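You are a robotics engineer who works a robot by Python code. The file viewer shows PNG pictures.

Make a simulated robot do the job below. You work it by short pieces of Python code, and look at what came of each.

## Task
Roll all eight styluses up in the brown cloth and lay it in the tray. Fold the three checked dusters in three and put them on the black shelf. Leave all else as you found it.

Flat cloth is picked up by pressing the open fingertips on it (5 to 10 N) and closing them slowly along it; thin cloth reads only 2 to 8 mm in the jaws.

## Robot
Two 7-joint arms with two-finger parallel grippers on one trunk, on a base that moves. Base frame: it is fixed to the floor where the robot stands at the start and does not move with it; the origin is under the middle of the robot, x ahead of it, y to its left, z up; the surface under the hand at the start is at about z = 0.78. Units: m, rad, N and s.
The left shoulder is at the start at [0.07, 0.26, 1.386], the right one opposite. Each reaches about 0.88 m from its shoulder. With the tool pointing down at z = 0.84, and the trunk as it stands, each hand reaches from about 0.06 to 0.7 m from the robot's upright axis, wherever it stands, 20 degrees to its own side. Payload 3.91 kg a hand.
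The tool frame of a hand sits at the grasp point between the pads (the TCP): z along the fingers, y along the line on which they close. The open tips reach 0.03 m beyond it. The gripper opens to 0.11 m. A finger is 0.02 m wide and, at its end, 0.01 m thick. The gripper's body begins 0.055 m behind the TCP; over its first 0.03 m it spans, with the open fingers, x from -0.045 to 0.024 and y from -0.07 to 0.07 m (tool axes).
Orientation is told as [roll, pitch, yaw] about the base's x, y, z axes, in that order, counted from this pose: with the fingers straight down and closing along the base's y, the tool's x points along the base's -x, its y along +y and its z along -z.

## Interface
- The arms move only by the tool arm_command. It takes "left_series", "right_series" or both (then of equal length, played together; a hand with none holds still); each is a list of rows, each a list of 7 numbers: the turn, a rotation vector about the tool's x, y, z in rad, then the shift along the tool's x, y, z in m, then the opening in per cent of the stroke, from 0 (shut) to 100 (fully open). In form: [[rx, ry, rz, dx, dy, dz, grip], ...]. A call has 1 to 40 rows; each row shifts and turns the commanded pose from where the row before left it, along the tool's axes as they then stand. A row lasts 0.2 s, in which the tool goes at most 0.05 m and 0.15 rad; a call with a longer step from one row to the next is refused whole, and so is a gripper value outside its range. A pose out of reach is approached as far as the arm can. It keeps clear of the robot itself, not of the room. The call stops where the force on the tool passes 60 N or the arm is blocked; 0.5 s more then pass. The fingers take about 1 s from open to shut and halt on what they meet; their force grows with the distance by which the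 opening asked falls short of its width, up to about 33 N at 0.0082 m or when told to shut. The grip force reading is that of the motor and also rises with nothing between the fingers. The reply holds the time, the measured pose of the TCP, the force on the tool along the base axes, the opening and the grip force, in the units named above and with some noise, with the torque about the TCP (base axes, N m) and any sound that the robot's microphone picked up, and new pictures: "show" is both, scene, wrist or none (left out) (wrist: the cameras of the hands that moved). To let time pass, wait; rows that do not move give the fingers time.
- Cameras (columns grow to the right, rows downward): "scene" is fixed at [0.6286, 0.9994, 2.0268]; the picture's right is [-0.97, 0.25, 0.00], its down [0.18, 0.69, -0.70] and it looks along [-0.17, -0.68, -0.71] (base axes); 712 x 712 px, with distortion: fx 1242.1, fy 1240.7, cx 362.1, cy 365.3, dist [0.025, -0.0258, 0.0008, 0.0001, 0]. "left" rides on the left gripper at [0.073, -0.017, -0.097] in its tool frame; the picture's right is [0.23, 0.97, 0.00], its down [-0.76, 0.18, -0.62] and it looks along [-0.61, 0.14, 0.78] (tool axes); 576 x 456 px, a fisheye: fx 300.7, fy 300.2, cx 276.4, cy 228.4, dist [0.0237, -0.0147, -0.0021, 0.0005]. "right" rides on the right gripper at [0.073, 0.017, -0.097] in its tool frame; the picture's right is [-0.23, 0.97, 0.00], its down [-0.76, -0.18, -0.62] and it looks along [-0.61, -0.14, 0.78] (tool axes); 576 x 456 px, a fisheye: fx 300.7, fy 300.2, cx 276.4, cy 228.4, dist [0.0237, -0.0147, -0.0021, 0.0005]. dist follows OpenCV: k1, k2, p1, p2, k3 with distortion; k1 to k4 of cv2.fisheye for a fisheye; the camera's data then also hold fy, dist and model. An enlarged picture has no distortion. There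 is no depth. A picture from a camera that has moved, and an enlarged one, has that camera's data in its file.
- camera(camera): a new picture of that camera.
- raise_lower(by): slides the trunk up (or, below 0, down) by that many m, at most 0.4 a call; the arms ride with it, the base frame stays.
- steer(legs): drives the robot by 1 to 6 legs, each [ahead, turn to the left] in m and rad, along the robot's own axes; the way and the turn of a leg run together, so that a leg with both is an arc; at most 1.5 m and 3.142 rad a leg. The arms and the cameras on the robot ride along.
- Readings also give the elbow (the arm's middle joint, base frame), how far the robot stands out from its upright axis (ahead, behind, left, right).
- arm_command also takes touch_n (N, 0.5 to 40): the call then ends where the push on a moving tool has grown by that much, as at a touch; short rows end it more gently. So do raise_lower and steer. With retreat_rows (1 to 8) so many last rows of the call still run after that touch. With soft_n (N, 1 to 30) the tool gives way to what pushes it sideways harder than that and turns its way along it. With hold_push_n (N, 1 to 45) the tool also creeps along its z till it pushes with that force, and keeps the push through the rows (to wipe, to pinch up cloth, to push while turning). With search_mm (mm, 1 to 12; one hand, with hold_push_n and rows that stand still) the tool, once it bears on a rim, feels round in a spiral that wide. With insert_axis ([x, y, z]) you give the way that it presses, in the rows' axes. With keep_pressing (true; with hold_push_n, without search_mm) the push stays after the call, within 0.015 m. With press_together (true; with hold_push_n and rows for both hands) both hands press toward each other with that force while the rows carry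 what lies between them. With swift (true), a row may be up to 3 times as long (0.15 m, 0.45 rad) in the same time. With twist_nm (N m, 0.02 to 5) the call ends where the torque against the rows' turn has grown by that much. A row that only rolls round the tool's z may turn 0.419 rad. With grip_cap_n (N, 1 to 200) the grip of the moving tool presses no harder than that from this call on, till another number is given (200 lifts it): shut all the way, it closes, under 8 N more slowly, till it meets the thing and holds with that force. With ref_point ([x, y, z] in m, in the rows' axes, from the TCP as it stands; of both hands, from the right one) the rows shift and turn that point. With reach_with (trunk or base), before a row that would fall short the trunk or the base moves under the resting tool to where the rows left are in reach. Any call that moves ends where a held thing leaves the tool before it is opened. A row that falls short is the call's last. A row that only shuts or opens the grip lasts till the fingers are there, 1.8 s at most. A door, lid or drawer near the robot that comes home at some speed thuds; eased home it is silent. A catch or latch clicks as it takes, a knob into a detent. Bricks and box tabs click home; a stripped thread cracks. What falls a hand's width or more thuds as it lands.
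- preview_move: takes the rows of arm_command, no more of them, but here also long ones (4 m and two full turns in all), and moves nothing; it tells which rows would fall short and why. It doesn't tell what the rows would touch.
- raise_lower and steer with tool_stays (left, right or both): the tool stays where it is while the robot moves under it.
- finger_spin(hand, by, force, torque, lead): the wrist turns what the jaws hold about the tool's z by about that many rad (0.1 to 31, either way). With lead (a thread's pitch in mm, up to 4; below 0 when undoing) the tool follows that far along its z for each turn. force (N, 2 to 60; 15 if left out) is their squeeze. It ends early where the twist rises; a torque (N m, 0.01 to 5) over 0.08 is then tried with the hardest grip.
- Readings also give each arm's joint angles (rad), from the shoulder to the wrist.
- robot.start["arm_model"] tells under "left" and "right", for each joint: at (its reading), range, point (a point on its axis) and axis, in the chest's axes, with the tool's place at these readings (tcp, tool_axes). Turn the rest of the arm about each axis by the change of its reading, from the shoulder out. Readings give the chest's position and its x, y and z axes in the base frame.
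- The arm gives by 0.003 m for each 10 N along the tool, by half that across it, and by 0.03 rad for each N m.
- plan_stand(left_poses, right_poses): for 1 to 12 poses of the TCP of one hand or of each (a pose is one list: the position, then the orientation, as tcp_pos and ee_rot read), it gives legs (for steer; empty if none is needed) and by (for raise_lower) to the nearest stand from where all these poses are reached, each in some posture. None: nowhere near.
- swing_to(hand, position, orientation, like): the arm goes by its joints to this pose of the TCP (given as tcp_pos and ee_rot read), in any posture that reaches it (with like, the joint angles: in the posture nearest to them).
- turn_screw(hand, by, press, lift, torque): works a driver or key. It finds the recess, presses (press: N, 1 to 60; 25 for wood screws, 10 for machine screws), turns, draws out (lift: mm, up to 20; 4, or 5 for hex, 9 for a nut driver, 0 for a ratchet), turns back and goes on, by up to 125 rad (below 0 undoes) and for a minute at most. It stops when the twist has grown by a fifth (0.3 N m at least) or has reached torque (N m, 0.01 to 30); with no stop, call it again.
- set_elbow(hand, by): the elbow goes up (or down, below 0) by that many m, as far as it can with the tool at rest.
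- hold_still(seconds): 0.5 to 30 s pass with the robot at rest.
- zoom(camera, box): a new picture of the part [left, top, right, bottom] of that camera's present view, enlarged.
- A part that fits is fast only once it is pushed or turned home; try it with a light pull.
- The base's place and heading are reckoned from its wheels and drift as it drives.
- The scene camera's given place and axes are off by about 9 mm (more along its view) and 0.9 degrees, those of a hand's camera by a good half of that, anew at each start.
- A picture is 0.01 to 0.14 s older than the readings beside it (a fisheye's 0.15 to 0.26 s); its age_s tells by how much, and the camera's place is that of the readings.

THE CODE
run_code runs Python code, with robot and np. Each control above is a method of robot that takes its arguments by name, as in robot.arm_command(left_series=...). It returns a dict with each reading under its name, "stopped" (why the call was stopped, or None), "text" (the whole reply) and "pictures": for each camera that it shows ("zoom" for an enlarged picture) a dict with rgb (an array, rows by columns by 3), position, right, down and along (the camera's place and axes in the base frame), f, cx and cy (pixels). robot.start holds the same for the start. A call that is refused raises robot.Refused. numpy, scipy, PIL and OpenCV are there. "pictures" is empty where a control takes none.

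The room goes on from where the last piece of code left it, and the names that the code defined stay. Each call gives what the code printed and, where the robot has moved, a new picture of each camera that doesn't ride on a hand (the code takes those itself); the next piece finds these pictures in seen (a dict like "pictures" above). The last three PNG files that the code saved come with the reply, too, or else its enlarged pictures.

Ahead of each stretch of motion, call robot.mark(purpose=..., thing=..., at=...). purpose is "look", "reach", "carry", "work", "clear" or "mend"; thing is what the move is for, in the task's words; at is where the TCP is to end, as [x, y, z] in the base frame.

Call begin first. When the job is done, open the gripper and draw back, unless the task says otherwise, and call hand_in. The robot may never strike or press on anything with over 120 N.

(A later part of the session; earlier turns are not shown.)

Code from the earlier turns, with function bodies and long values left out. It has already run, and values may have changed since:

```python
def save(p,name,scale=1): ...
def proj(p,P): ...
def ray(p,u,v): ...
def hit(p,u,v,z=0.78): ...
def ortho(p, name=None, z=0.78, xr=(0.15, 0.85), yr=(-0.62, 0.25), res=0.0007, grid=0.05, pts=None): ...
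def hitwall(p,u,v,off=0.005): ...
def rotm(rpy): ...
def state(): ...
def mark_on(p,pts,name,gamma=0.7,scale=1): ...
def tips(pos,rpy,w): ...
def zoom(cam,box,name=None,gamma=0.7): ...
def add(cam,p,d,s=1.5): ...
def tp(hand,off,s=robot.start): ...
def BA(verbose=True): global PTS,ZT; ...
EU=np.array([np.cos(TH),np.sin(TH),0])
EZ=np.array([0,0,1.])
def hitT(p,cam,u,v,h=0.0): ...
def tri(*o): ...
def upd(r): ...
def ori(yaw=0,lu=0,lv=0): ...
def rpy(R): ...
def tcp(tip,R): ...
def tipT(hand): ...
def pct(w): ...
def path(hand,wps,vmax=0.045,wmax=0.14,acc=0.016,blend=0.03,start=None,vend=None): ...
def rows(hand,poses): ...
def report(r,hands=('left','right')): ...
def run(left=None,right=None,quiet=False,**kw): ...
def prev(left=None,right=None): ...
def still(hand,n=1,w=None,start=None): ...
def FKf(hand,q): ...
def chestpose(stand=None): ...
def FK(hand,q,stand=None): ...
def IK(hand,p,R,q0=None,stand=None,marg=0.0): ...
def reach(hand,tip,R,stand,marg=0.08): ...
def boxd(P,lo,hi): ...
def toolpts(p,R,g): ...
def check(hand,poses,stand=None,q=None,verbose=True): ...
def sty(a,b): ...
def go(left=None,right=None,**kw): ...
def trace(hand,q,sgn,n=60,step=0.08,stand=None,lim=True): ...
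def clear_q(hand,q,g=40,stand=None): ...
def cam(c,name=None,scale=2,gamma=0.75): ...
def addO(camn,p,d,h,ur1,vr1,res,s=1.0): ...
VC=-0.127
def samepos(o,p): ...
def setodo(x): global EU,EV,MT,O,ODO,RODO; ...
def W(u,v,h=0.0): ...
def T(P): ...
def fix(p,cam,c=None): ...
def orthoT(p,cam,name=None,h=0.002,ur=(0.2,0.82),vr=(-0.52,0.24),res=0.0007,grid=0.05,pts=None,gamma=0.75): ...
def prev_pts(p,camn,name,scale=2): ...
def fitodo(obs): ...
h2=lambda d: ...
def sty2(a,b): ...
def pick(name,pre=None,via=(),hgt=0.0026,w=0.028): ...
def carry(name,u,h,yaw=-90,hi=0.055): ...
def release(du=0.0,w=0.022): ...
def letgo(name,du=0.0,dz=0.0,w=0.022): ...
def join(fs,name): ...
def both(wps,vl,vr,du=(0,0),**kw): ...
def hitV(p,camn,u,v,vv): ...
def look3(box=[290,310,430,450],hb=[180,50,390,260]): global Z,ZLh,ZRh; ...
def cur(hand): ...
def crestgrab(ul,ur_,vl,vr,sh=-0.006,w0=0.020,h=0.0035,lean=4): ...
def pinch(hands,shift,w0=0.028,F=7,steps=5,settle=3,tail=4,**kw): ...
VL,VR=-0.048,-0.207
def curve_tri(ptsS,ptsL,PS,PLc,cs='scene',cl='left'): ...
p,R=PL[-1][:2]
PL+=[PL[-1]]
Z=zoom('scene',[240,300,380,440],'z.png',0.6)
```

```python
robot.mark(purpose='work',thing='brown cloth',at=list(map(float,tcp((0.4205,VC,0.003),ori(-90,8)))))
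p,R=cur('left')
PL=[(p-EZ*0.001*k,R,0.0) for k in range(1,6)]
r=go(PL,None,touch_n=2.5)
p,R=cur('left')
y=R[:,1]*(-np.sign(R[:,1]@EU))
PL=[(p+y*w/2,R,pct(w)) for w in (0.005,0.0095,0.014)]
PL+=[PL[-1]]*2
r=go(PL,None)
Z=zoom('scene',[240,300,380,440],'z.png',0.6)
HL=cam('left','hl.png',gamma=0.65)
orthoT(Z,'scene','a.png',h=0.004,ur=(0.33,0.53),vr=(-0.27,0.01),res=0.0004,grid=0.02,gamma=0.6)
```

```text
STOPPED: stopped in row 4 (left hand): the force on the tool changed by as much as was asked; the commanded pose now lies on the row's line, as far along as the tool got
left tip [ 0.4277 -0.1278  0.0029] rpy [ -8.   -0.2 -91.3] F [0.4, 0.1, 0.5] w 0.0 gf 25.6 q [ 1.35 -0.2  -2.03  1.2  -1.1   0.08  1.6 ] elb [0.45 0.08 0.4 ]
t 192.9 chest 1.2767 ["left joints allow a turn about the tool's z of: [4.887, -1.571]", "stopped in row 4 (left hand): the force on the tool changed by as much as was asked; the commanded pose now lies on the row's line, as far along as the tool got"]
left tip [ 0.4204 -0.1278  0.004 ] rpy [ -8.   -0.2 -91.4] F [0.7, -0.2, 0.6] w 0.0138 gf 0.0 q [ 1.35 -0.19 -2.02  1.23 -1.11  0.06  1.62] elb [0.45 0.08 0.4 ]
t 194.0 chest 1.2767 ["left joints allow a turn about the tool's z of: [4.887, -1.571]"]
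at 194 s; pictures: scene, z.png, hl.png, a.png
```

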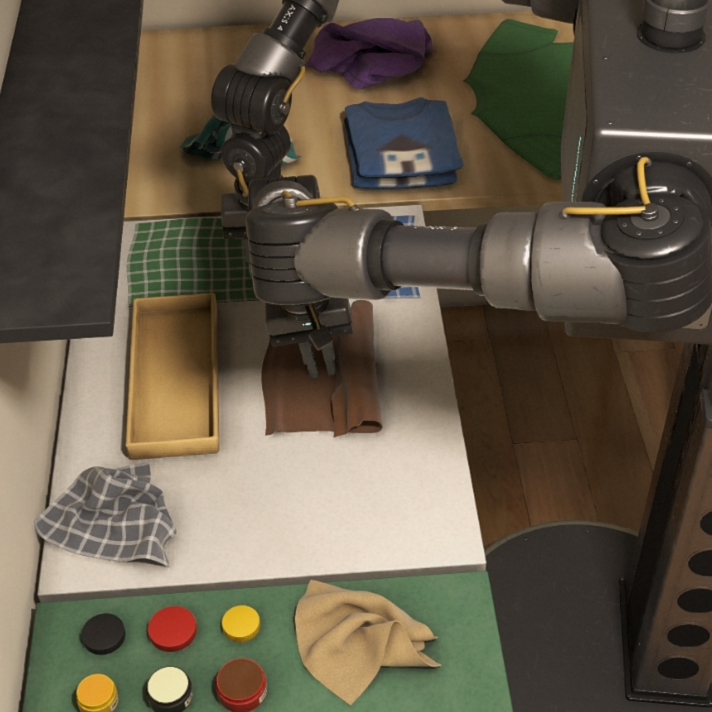

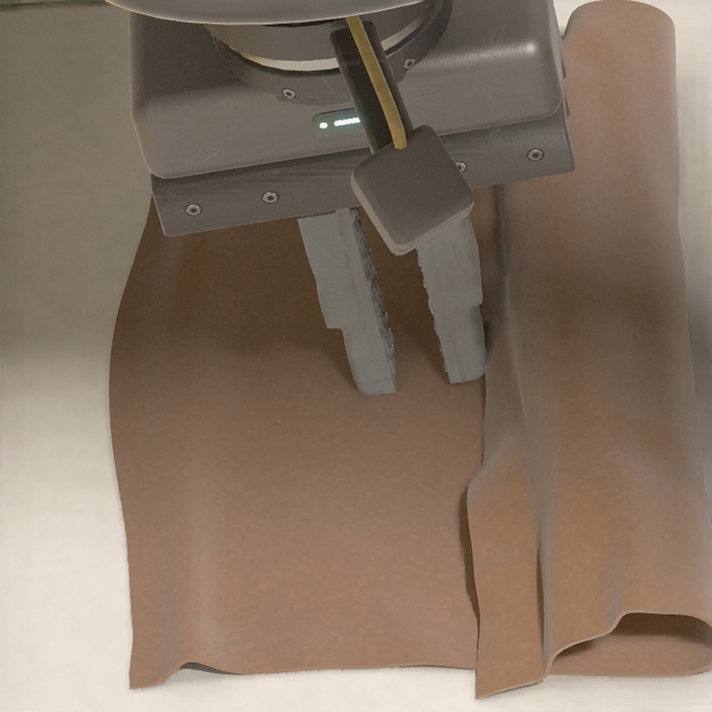

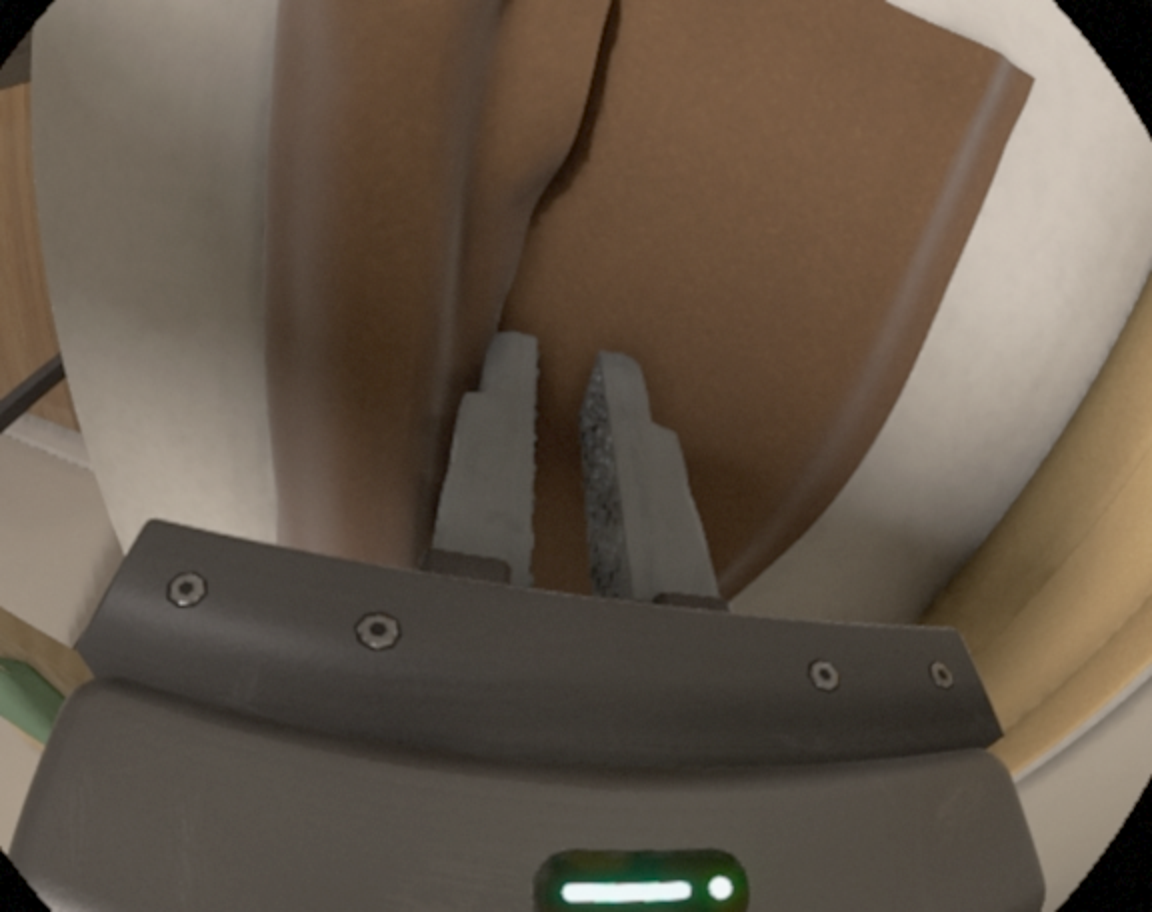

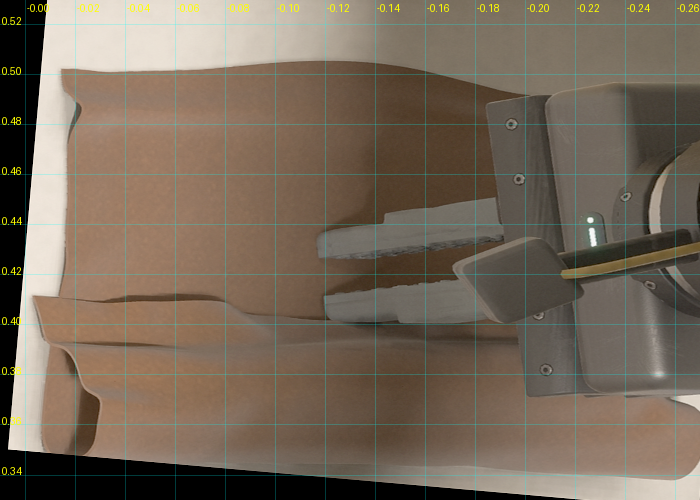

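```python
robot.mark(purpose='reach',thing='brown cloth',at=list(map(float,tcp((0.483,VL,0.003),ori(-90)))))
PL=path('left',[((0.430,VC,0.009),ori(-90,8),0.014),((0.445,-0.115,0.026),ori(-90,6),0.02),((0.483,VL,0.030),ori(-90,0),0.028),((0.483,VL,0.016),ori(-90,0),0.028)],vmax=0.025,blend=0.012,acc=0.008)
PR=still('right',3)+path('right',[((0.474,VR,0.04),ori(90),0.028),((0.474,VR,0.016),ori(90),0.028)],vmax=0.025,blend=0.012,acc=0.008)
n=max(len(PL),len(PR))+1;PL+=[PL[-1]]*(n-len(PL));PR+=[PR[-1]]*(n-len(PR))
print([round(T(a[0])[1]-T(b[0])[1],3) for a,b in zip(PL,PR)])
r=go(PL,PR)
Z=zoom('scene',[255,300,395,440],'z.png',0.6)
HL=cam('left');HR=cam('right')
orthoT(HL,'left','b.png',h=0.002,ur=(0.33,0.53),vr=(-0.13,0.03),res=0.0003,grid=0.02,gamma=0.6)
orthoT(HR,'right','c.png',h=0.002,ur=(0.33,0.53),vr=(-0.29,-0.13),res=0.0003,grid=0.02,gamma=0.6)
join(['b.png','c.png'],'a.png')
```

```text
[np.float64(0.162), np.float64(0.166), np.float64(0.177), np.float64(0.194), np.float64(0.202), np.float64(0.2), np.float64(0.189), np.float64(0.172), np.float64(0.16), np.float64(0.159), np.float64(0.159), np.float64(0.159), np.float64(0.159)]
left tip [ 0.4829 -0.0472  0.0159] rpy [ -0.2   0.2 -90.9] F [0.1, 0.0, -0.1] w 0.0265 gf 0.0 q [ 1.42  0.01 -2.05  1.44 -1.08 -0.08  1.61] elb [0.48 0.16 0.43]
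right tip [ 0.4741 -0.2067  0.0158] rpy [ 0.1  0.2 89. ] F [0.2, 0.0, 0.1] w 0.0276 gf 0.0 q [ 1.45  0.2  -2.1   1.52 -1.02 -0.09  1.15] elb [ 0.38 -0.38  0.44]
t 196.9 chest 1.2771 ["left joints allow a turn about the tool's z of: [4.887, -1.571]", "right joints allow a turn about the tool's z of: [1.92, -4.363]"]
at 197 s; pictures: scene, z.png, a.png
```

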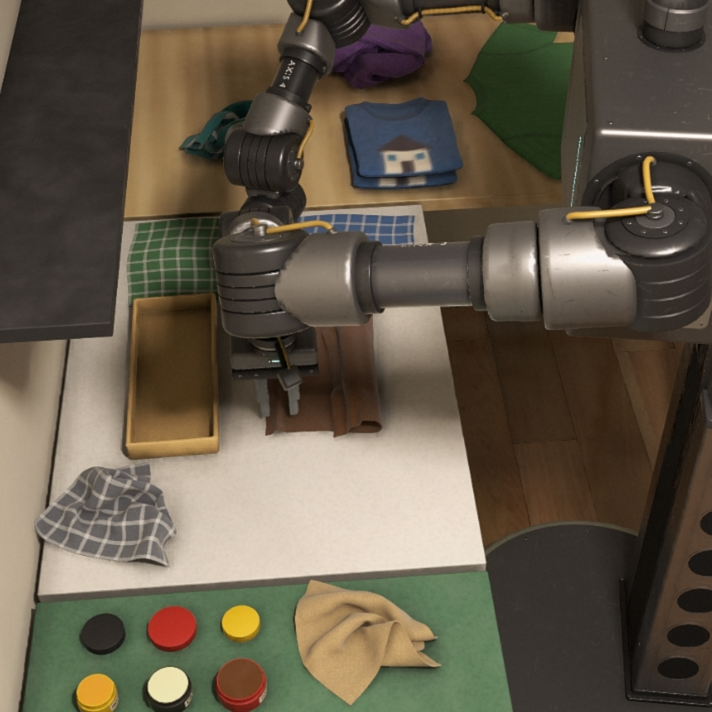

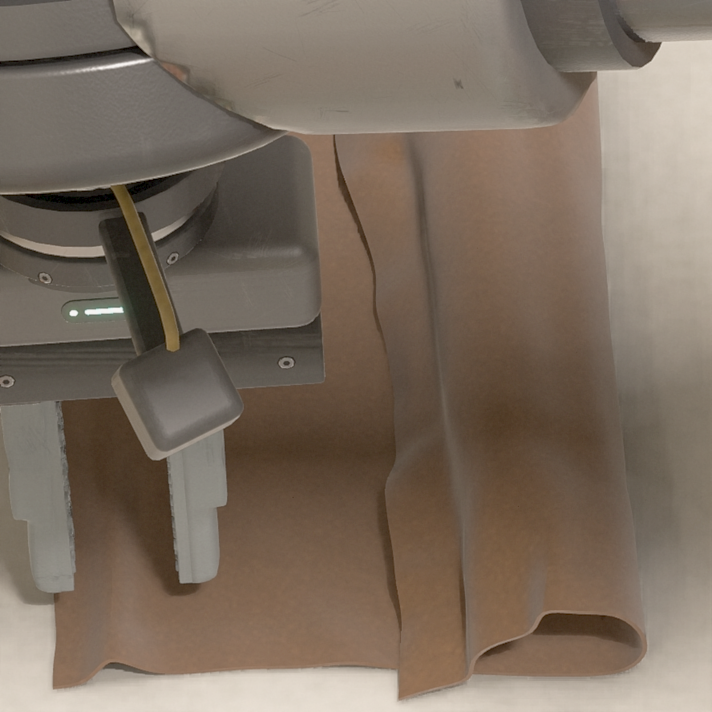

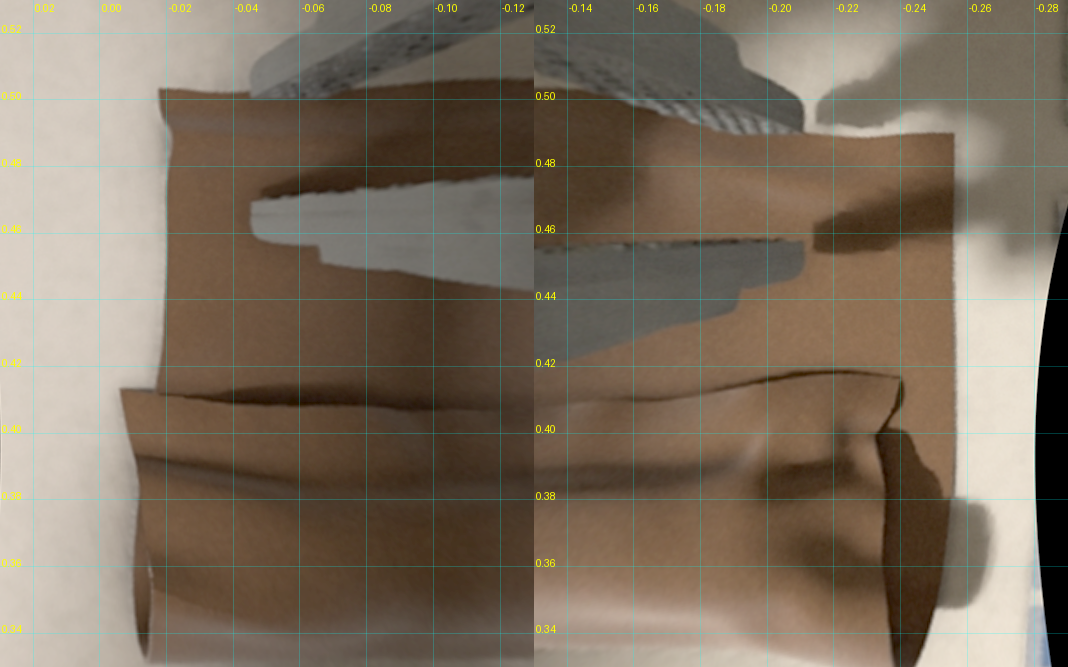

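```python
PL=path('left',[((0.4832,VL,0.003),ori(-90),0.028)],vmax=0.01,acc=0.006)
PR=path('right',[((0.4733,VR,0.003),ori(90),0.028)],vmax=0.01,acc=0.006)
r=go(PL,PR,quiet=True)
robot.mark(purpose='work',thing='brown cloth',at=list(map(float,tcp((0.472,VL,0.002),ori(-90)))))
r=pinch(('left','right'),{'left':(-0.011,0),'right':(-0.011,0)},F=6)
Z=zoom('scene',[255,300,395,440],'z.png',0.6)
ZLh=zoom('left',[180,50,390,260],'z2.png',0.6);ZRh=zoom('right',[180,50,390,260],'z3.png',0.6);join(['z2.png','z3.png'],'z4.png')
```

```text
left tip [ 0.4717 -0.0485 -0.0003] rpy [  0.5  -0.1 -91.4] F [1.2, -0.4, 4.6] w 0.0021 gf 20.6 q [ 1.39  0.   -2.06  1.44 -1.07 -0.13  1.62] elb [0.47 0.15 0.41]
right tip [ 0.4631 -0.2063 -0.0019] rpy [-0.4 -0.4 88.4] F [0.9, -0.6, 7.5] w 0.0021 gf 21.0 q [ 1.42  0.22 -2.1   1.54 -1.   -0.13  1.16] elb [ 0.38 -0.39  0.43]
t 200.8 chest 1.2771 ["left joints allow a turn about the tool's z of: [4.887, -1.571]", "right joints allow a turn about the tool's z of: [2.094, -4.363]"]
at 201 s; pictures: scene, z.png, z4.png
```

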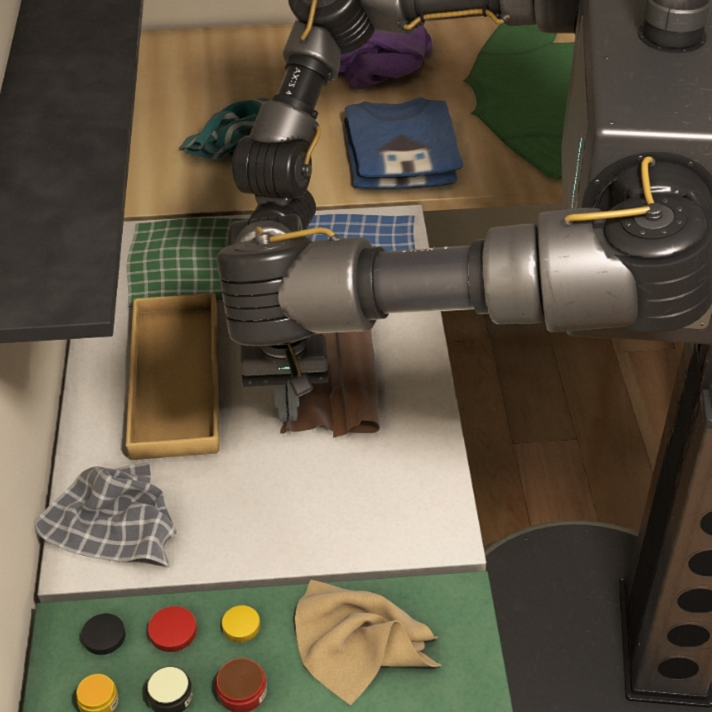

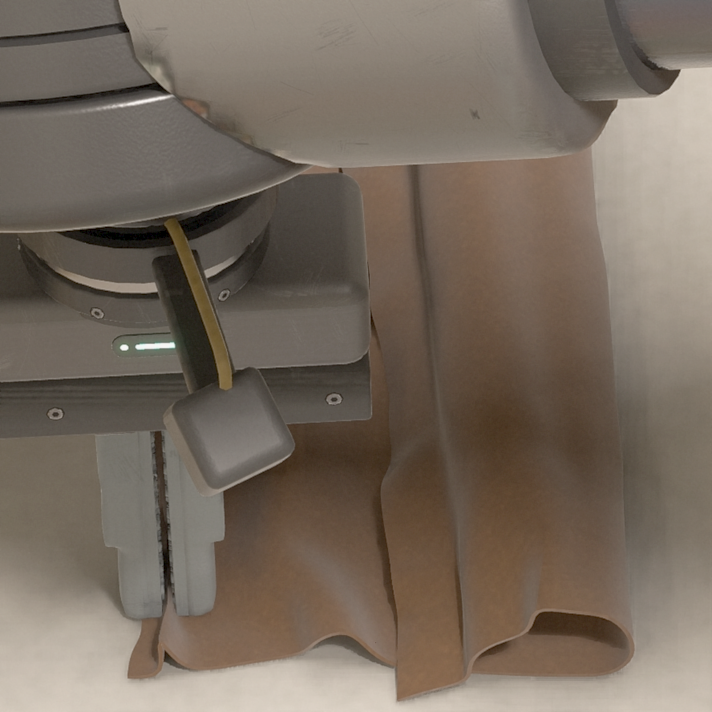

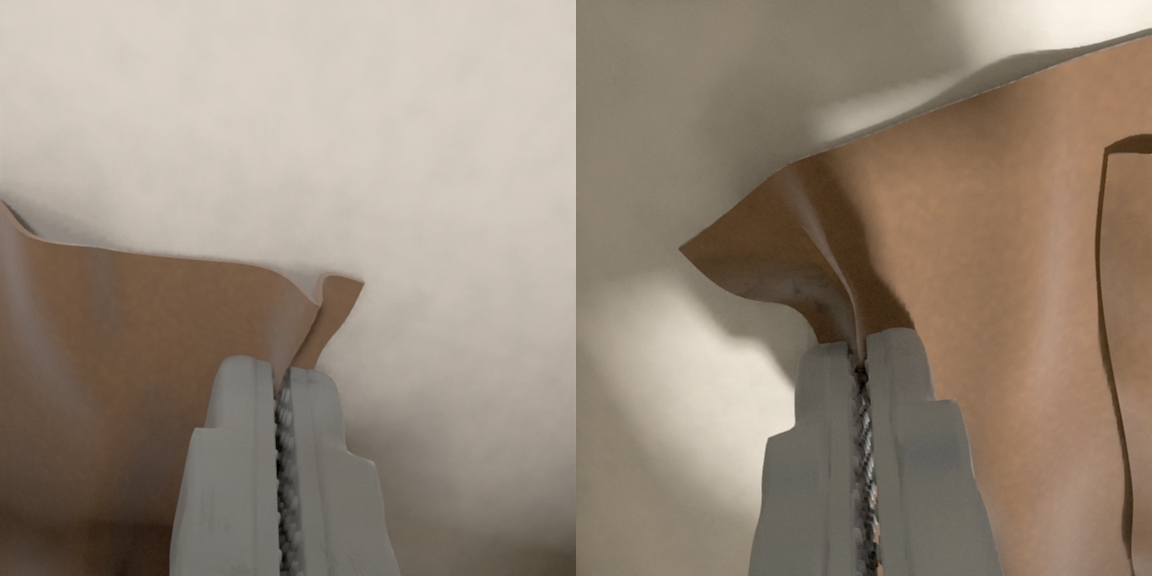

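```python
def arc(L,uend,hend):
    w=[]
    for th,k,le in ((15,0.99,-1),(35,0.97,-4),(55,0.96,-8),(75,0.96,-13),(95,0.97,-18),(112,0.99,-23)):
        w.append((0.405+k*L*np.cos(np.radians(th)),0.003+k*L*np.sin(np.radians(th)),le))
    w+=[((w[-1][0]+uend)/2-0.004,(w[-1][1]+hend)/2+0.003,-27),(uend,hend,-30)]
    return w
wl=arc(0.066,0.356,0.034);wr=arc(0.058,0.363,0.036)
def sync(hand,v,yaw,w,N):
    P=path(hand,[((a,v,b),ori(yaw,c),0.0) for a,b,c in w],vmax=0.001,acc=1,blend=0.01,wmax=1)
    s=0.5-0.5*np.cos(np.pi*np.arange(1,N+1)/N)
    return [P[min(len(P)-1,int(round(x*(len(P)-1))))] for x in s]
PL=sync('left',VL,-90,wl,18);PR=sync('right',VR,90,wr,18)
PL+=[PL[-1]];PR+=[PR[-1]]
check('left',PL);check('right',PR)
robot.mark(purpose='work',thing='brown cloth',at=list(map(float,PL[-1][0])))
r=go(PL,PR)
Z=zoom('scene',[280,300,420,440],'z.png',0.6)
ZLh=zoom('left',[130,20,430,320],'z2.png',0.6);ZRh=zoom('right',[130,20,430,320],'z3.png',0.6);join(['z2.png','z3.png'],'z4.png')
```

```text
left 19 {'shelf': 0.0783, 'wall': 0.2353, 'table': 0.0015, 'ik': 0.0098} q end [ 1.4  -0.4  -2.3   1.96 -1.47 -0.65  2.71]
right 19 {'shelf': 0.1299, 'wall': 0.2538, 'table': -0.0001, 'ik': 0.0002} q end [ 1.38  0.12 -2.32  2.23 -1.32 -1.1   2.07]
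Traceback (most recent call last):
  File "code97", line 16, in <module>
    r=go(PL,PR)
  File "code19", line 6, in go
    if 'fall short' in t: raise RuntimeError('preview: '+t)
                          ^^^^^^^^^^^^^^^^^^^^^^^^^^^^^^^^^
RuntimeError: preview: left hand would fall short: row 16 (row 16: joint 2, 5 at its end (1 is at the shoulder); short by 0.008 m and 0.017 rad; the last pose is in reach with the trunk moved by 0.05 m; with reach_with the robot looks for a place from which the rows are in reach)
at 201 s; pictures: scene
```

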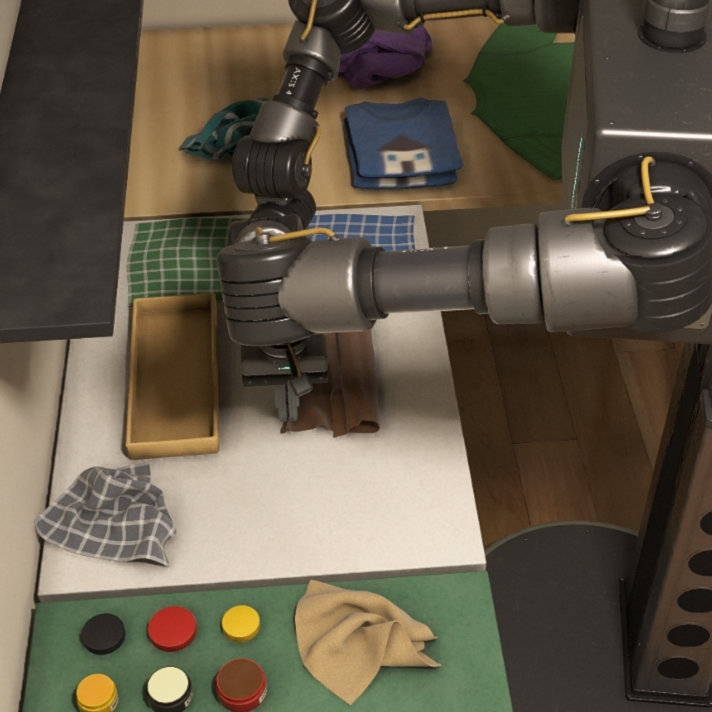

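```python
sc=lambda w:[(a,b,c*20/30) for a,b,c in w]
PL=sync('left',VL,-90,sc(wl),18);PR=sync('right',VR,90,sc(wr),18)
PL+=[PL[-1]];PR+=[PR[-1]]
check('left',PL);check('right',PR)
robot.mark(purpose='work',thing='brown cloth',at=list(map(float,PL[-1][0])))
r=go(PL,PR)
Z=zoom('scene',[280,300,420,440],'z.png',0.6)
ZLh=zoom('left',[130,20,430,320],'z2.png',0.6);ZRh=zoom('right',[130,20,430,320],'z3.png',0.6);join(['z2.png','z3.png'],'z4.png')
```

```text
left 19 {'shelf': 0.0778, 'wall': 0.2347, 'table': 0.0015, 'ik': 0.0002} q end [ 1.39 -0.27 -2.16  1.95 -1.41 -0.59  2.5 ]
right 19 {'shelf': 0.1288, 'wall': 0.2537, 'table': -0.0001, 'ik': 0.0002} q end [ 1.41  0.25 -2.2   2.19 -1.15 -0.84  1.73]
left tip [ 0.3564 -0.0483  0.0341] rpy [ 19.6   0.1 -90.9] F [0.2, -0.2, 0.0] w 0.0021 gf 20.2 q [ 1.43 -0.29 -2.2   1.96 -1.35 -0.56  2.51] elb [0.43 0.05 0.43]
right tip [ 0.363  -0.2074  0.0366] rpy [-19.8   0.3  88.8] F [0.4, 0.5, 0.8] w 0.0021 gf 20.9 q [ 1.42  0.24 -2.2   2.19 -1.16 -0.84  1.75] elb [ 0.37 -0.4   0.42]
t 205.0 chest 1.277 ["left joints allow a turn about the tool's z of: [5.411, -0.524]", "right joints allow a turn about the tool's z of: [1.222, -4.712]"]
at 205 s; pictures: scene, z.png, z4.png
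```

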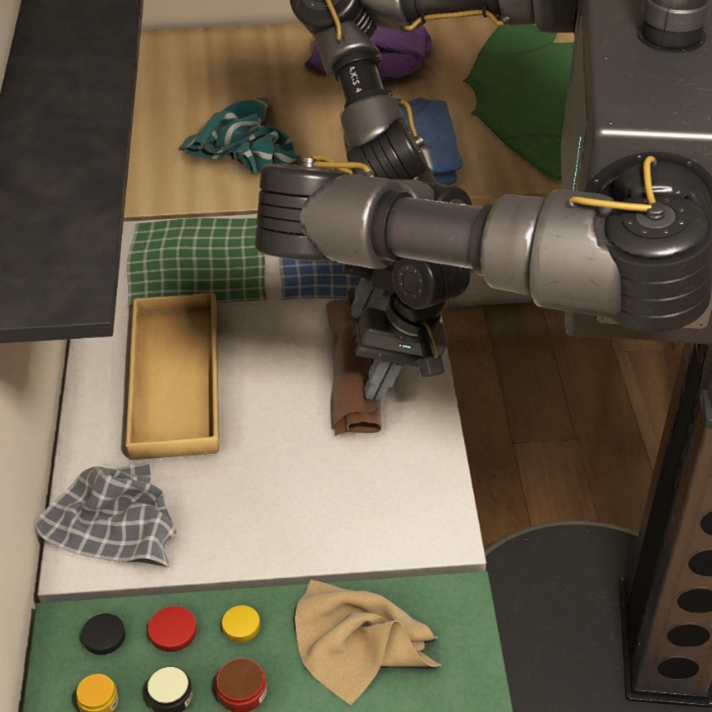

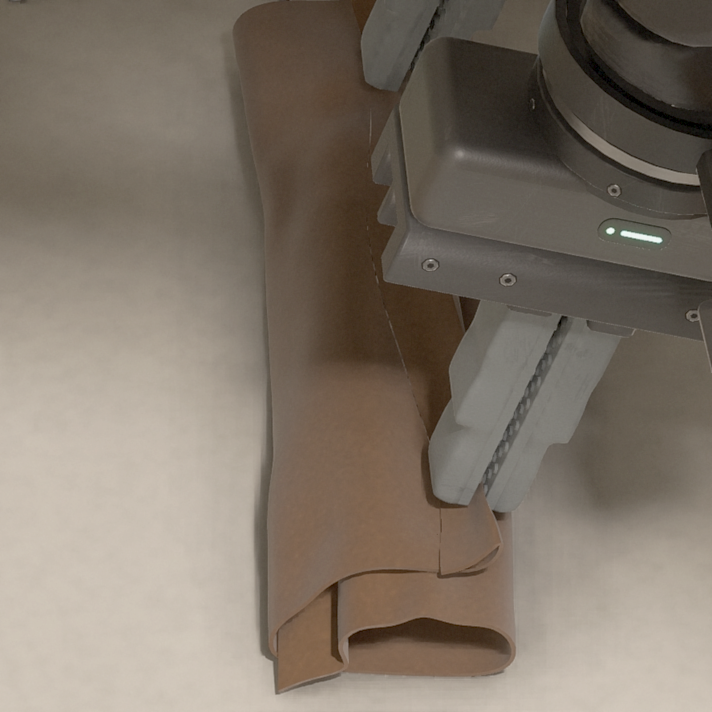

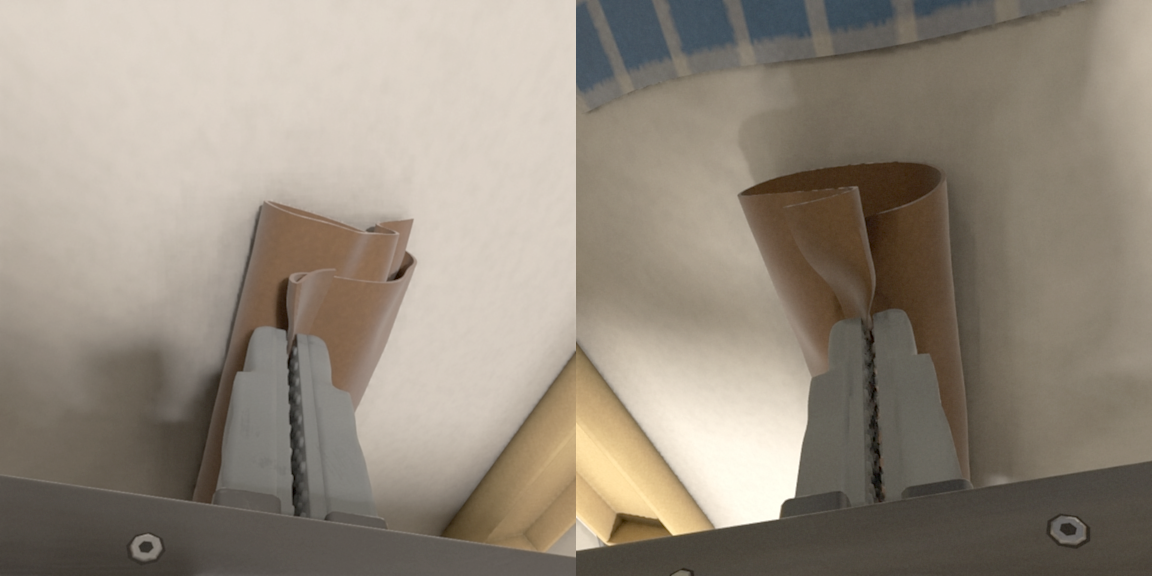

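```python
PL=path('left',[((0.346,VL,0.029),ori(-90,-20),0.0),((0.339,VL,0.022),ori(-90,-20),0.0)],vmax=0.005,acc=0.004,blend=0.004)
PR=path('right',[((0.351,VR,0.031),ori(90,-20),0.0),((0.344,VR,0.024),ori(90,-20),0.0)],vmax=0.005,acc=0.004,blend=0.004)
PL+=[PL[-1]]*2;PR+=[PR[-1]]*2
r=go(PL,PR)
Z=zoom('scene',[280,300,420,440],'z.png',0.6)
ZLh=zoom('left',[130,20,430,320],'z2.png',0.6);ZRh=zoom('right',[130,20,430,320],'z3.png',0.6);join(['z2.png','z3.png'],'z4.png')
```

```text
left tip [ 0.3388 -0.048   0.0215] rpy [ 20.    0.  -91.4] F [0.2, -0.4, 0.2] w 0.0021 gf 20.6 q [ 1.39 -0.34 -2.24  1.95 -1.37 -0.59  2.56] elb [0.42 0.04 0.41]
right tip [ 0.344  -0.2071  0.0245] rpy [-19.8  -0.3  88.8] F [0.3, 0.8, 1.8] w 0.0023 gf 20.9 q [ 1.37  0.23 -2.22  2.21 -1.17 -0.9   1.78] elb [ 0.37 -0.39  0.4 ]
t 207.1 chest 1.277 ["left joints allow a turn about the tool's z of: [5.585, -0.349]", "right joints allow a turn about the tool's z of: [1.222, -4.712]"]
at 207 s; pictures: scene, z.png, z4.png
```

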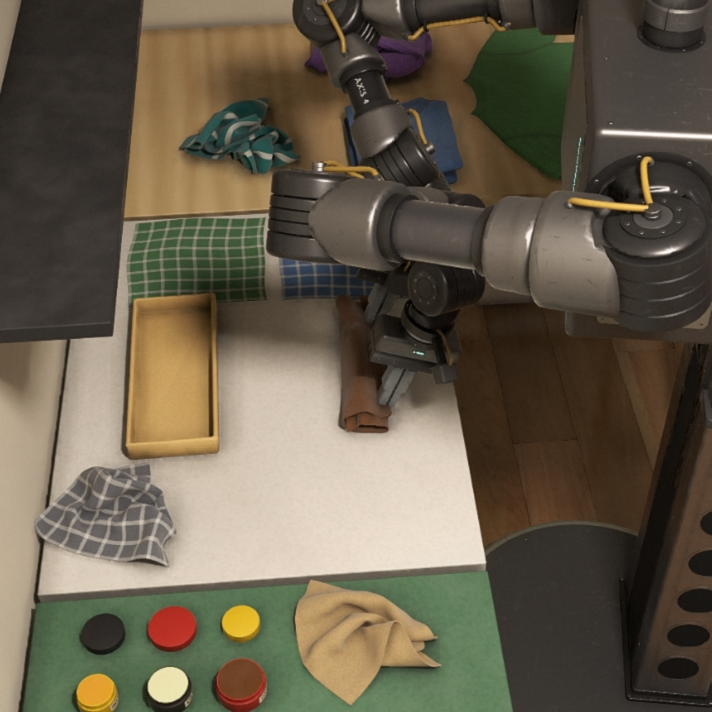

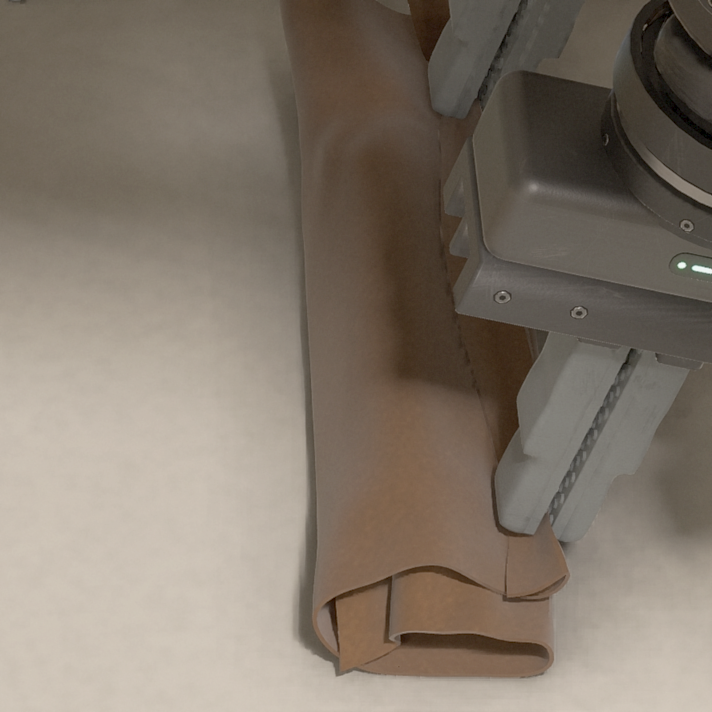

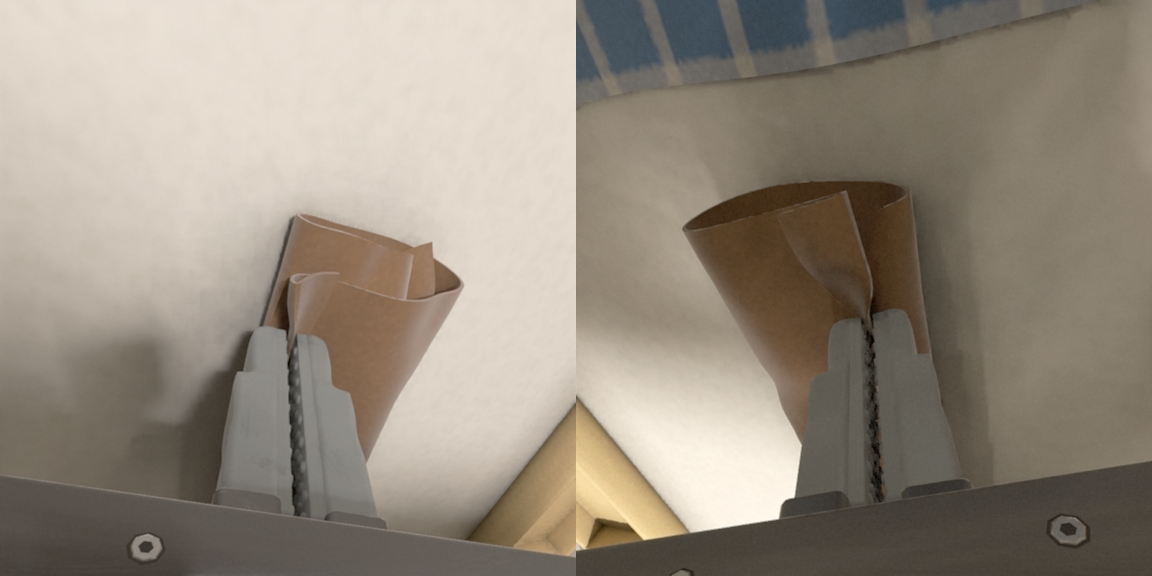

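```python
def padw(u,v,h,yaw,le,w):
    a=np.radians(-le);return ((u-w/2*np.cos(a),v,h-w/2*np.sin(a)),ori(yaw,le),w)
ser={}
for hand,v,yaw,pts in (('left',VL,-90,[(0.3388,0.0215),(0.329,0.0135),(0.320,0.007),(0.308,0.0058)]),('right',VR,90,[(0.344,0.0250),(0.331,0.0145),(0.321,0.007),(0.309,0.0058)])):
    P=[]
    for w in (0.008,0.015,0.022):
        t,R,_=padw(pts[0][0],v,pts[0][1],yaw,-20,w);P.append((tcp(t,R),R,pct(w)))
    P+=path(hand,[padw(pts[1][0],v,pts[1][1],yaw,-14,0.022),padw(pts[2][0],v,pts[2][1],yaw,-8,0.022),padw(pts[3][0],v,pts[3][1],yaw,-5,0.022)],vmax=0.009,acc=0.005,blend=0.004,start=P[-1],wmax=0.05)
    P+=[P[-1]]*2;ser[hand]=P;check(hand,P)
robot.mark(purpose='work',thing='brown cloth',at=list(map(float,ser['left'][-1][0])))
r=go(ser['left'],ser['right'])
Z=zoom('scene',[300,300,440,440],'z.png',0.6)
ZLh=zoom('left',[130,20,430,320],'z2.png',0.6);ZRh=zoom('right',[130,20,430,320],'z3.png',0.6);join(['z2.png','z3.png'],'z4.png')
```

```text
left 13 {'shelf': 0.115, 'wall': 0.2713, 'table': 0.003, 'ik': 0.0001} q end [ 1.34 -0.21 -2.15  1.93 -1.21 -0.46  2.32]
right 13 {'shelf': 0.184, 'wall': 0.3406, 'table': 0.003, 'ik': 0.0002} q end [ 1.35  0.27 -2.19  2.16 -1.11 -0.63  1.66]
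left tip [ 0.2972 -0.0477  0.0054] rpy [  5.2   0.1 -91.1] F [0.3, 0.2, 0.0] w 0.0224 gf 0.0 q [ 1.33 -0.21 -2.15  1.93 -1.22 -0.46  2.33] elb [0.44 0.08 0.4 ]
right tip [ 0.298  -0.2075  0.0045] rpy [-5.2  0.  88.9] F [0.4, -0.1, 0.3] w 0.0216 gf 0.0 q [ 1.34  0.28 -2.18  2.16 -1.12 -0.64  1.66] elb [ 0.36 -0.41  0.39]
t 210.0 chest 1.277 ["left joints allow a turn about the tool's z of: [5.411, -0.698]", "right joints allow a turn about the tool's z of: [1.396, -4.712]"]
at 210 s; pictures: scene, z.png, z4.png
```

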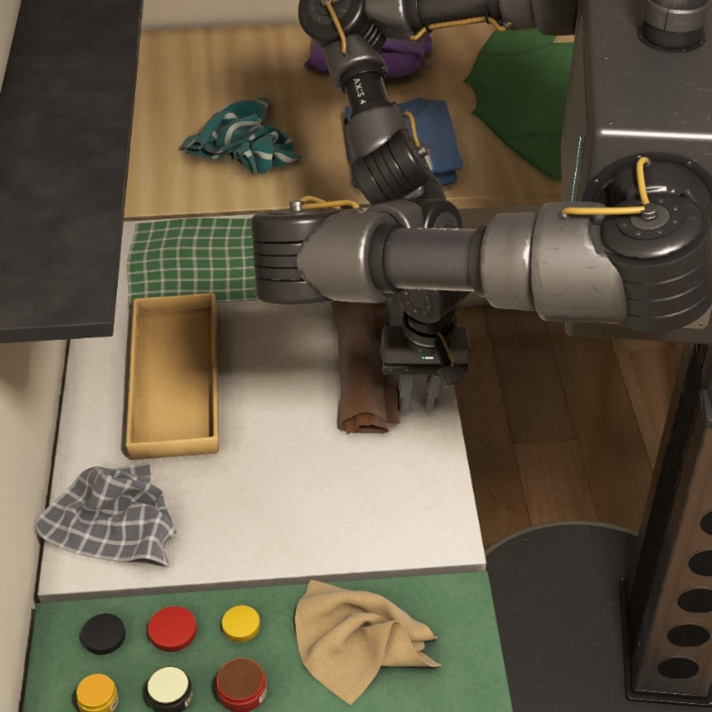

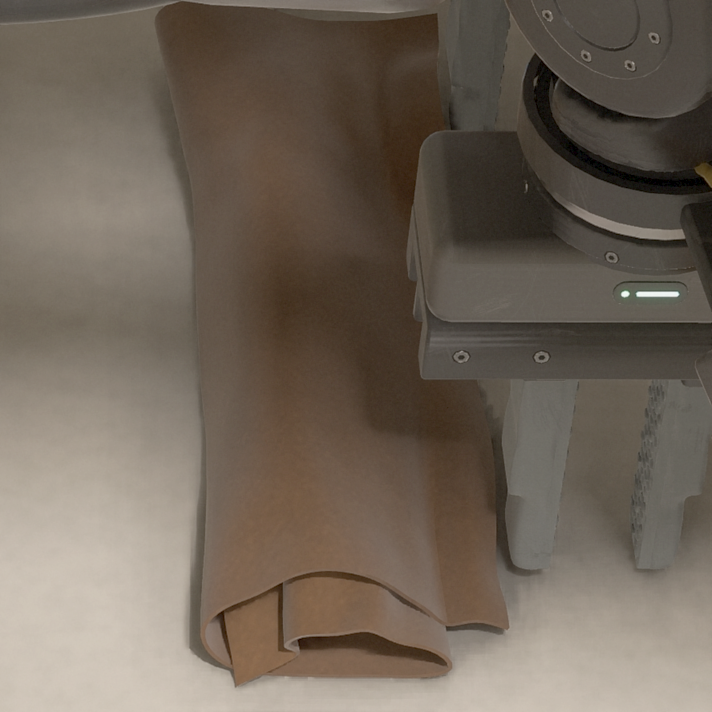

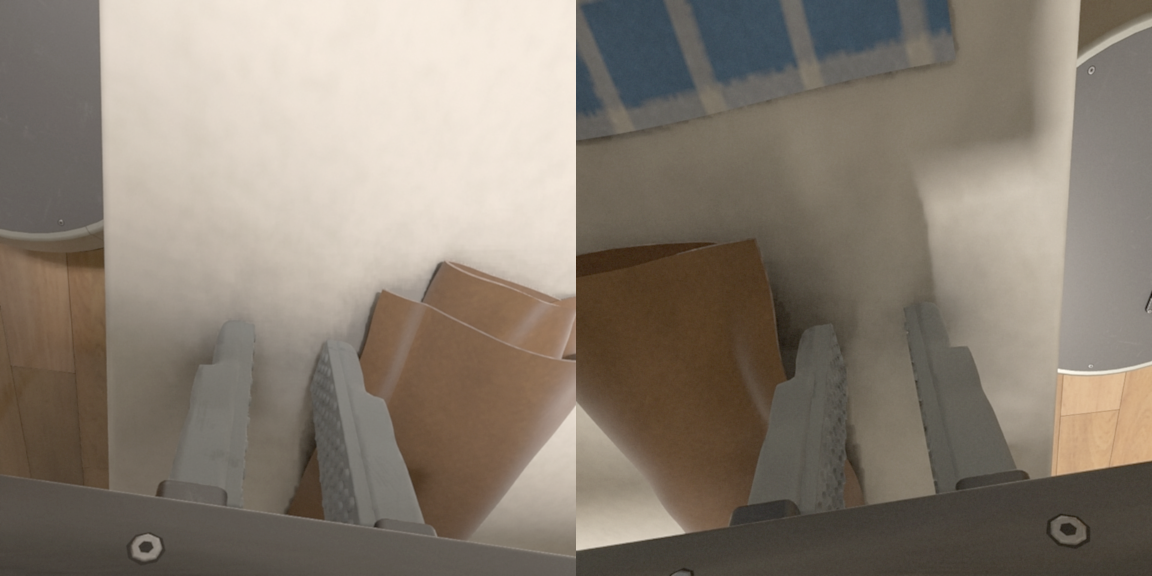

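```python
robot.mark(purpose='reach',thing='brown cloth roll',at=list(map(float,tcp((0.36,VC,0.003),ori(90)))))
PL=path('left',[((0.293,-0.04,0.05),ori(-90,-3),0.024),((0.33,0.05,0.07),ori(-90,0),0.028),((0.47,0.07,0.07),ori(-90,0),0.028)],vmax=0.04,blend=0.03,acc=0.012)
PR=still('right',1)+path('right',[((0.293,VR,0.055),ori(90,-3),0.03),((0.355,VC,0.07),ori(90,0),0.10),((0.355,VC,0.052),ori(90,0),0.10)],vmax=0.025,blend=0.02,acc=0.008)
n=max(len(PL),len(PR))+1;PL+=[PL[-1]]*(n-len(PL));PR+=[PR[-1]]*(n-len(PR))
print([float(round(T(a[0])[1]-T(b[0])[1],3)) for a,b in zip(PL,PR)])
check('left',PL);check('right',PR)
r=go(PL,PR)
Z=zoom('scene',[290,290,440,440],'z.png',0.6)
HR=cam('right','hr.png',gamma=0.65)
orthoT(Z,'scene','a.png',h=0.004,ur=(0.28,0.44),vr=(-0.29,0.02),res=0.0004,grid=0.02,gamma=0.6)
```

```text
[0.161, 0.164, 0.178, 0.209, 0.231, 0.232, 0.219, 0.208, 0.199, 0.195, 0.196, 0.197, 0.197]
left 13 {'shelf': 0.0667, 'wall': 0.2212, 'table': 0.01, 'ik': 0.0002} q end [ 1.55  0.33 -2.06  1.88 -1.1  -0.16  1.69]
right 13 {'shelf': 0.1612, 'wall': 0.3178, 'table': 0.0028, 'ik': 0.0001} q end [ 1.47  0.08 -2.05  1.97 -1.16 -0.28  1.68]
left tip [0.4705 0.0702 0.0695] rpy [  0.   -0.2 -91.1] F [0.4, 0.0, 0.0] w 0.0283 gf 0.2 q [ 1.55  0.33 -2.08  1.87 -1.08 -0.17  1.68] elb [0.49 0.27 0.48]
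right tip [ 0.3552 -0.1272  0.0516] rpy [ 0.1  0.1 88.8] F [0.2, -0.1, 0.2] w 0.0996 gf 0.0 q [ 1.46  0.08 -2.05  1.96 -1.15 -0.28  1.67] elb [ 0.4  -0.34  0.45]
t 212.9 chest 1.2823 ["left joints allow a turn about the tool's z of: [4.712, -1.396]", "right joints allow a turn about the tool's z of: [1.396, -4.712]"]
at 213 s; pictures: scene, z.png, hr.png, a.png
```

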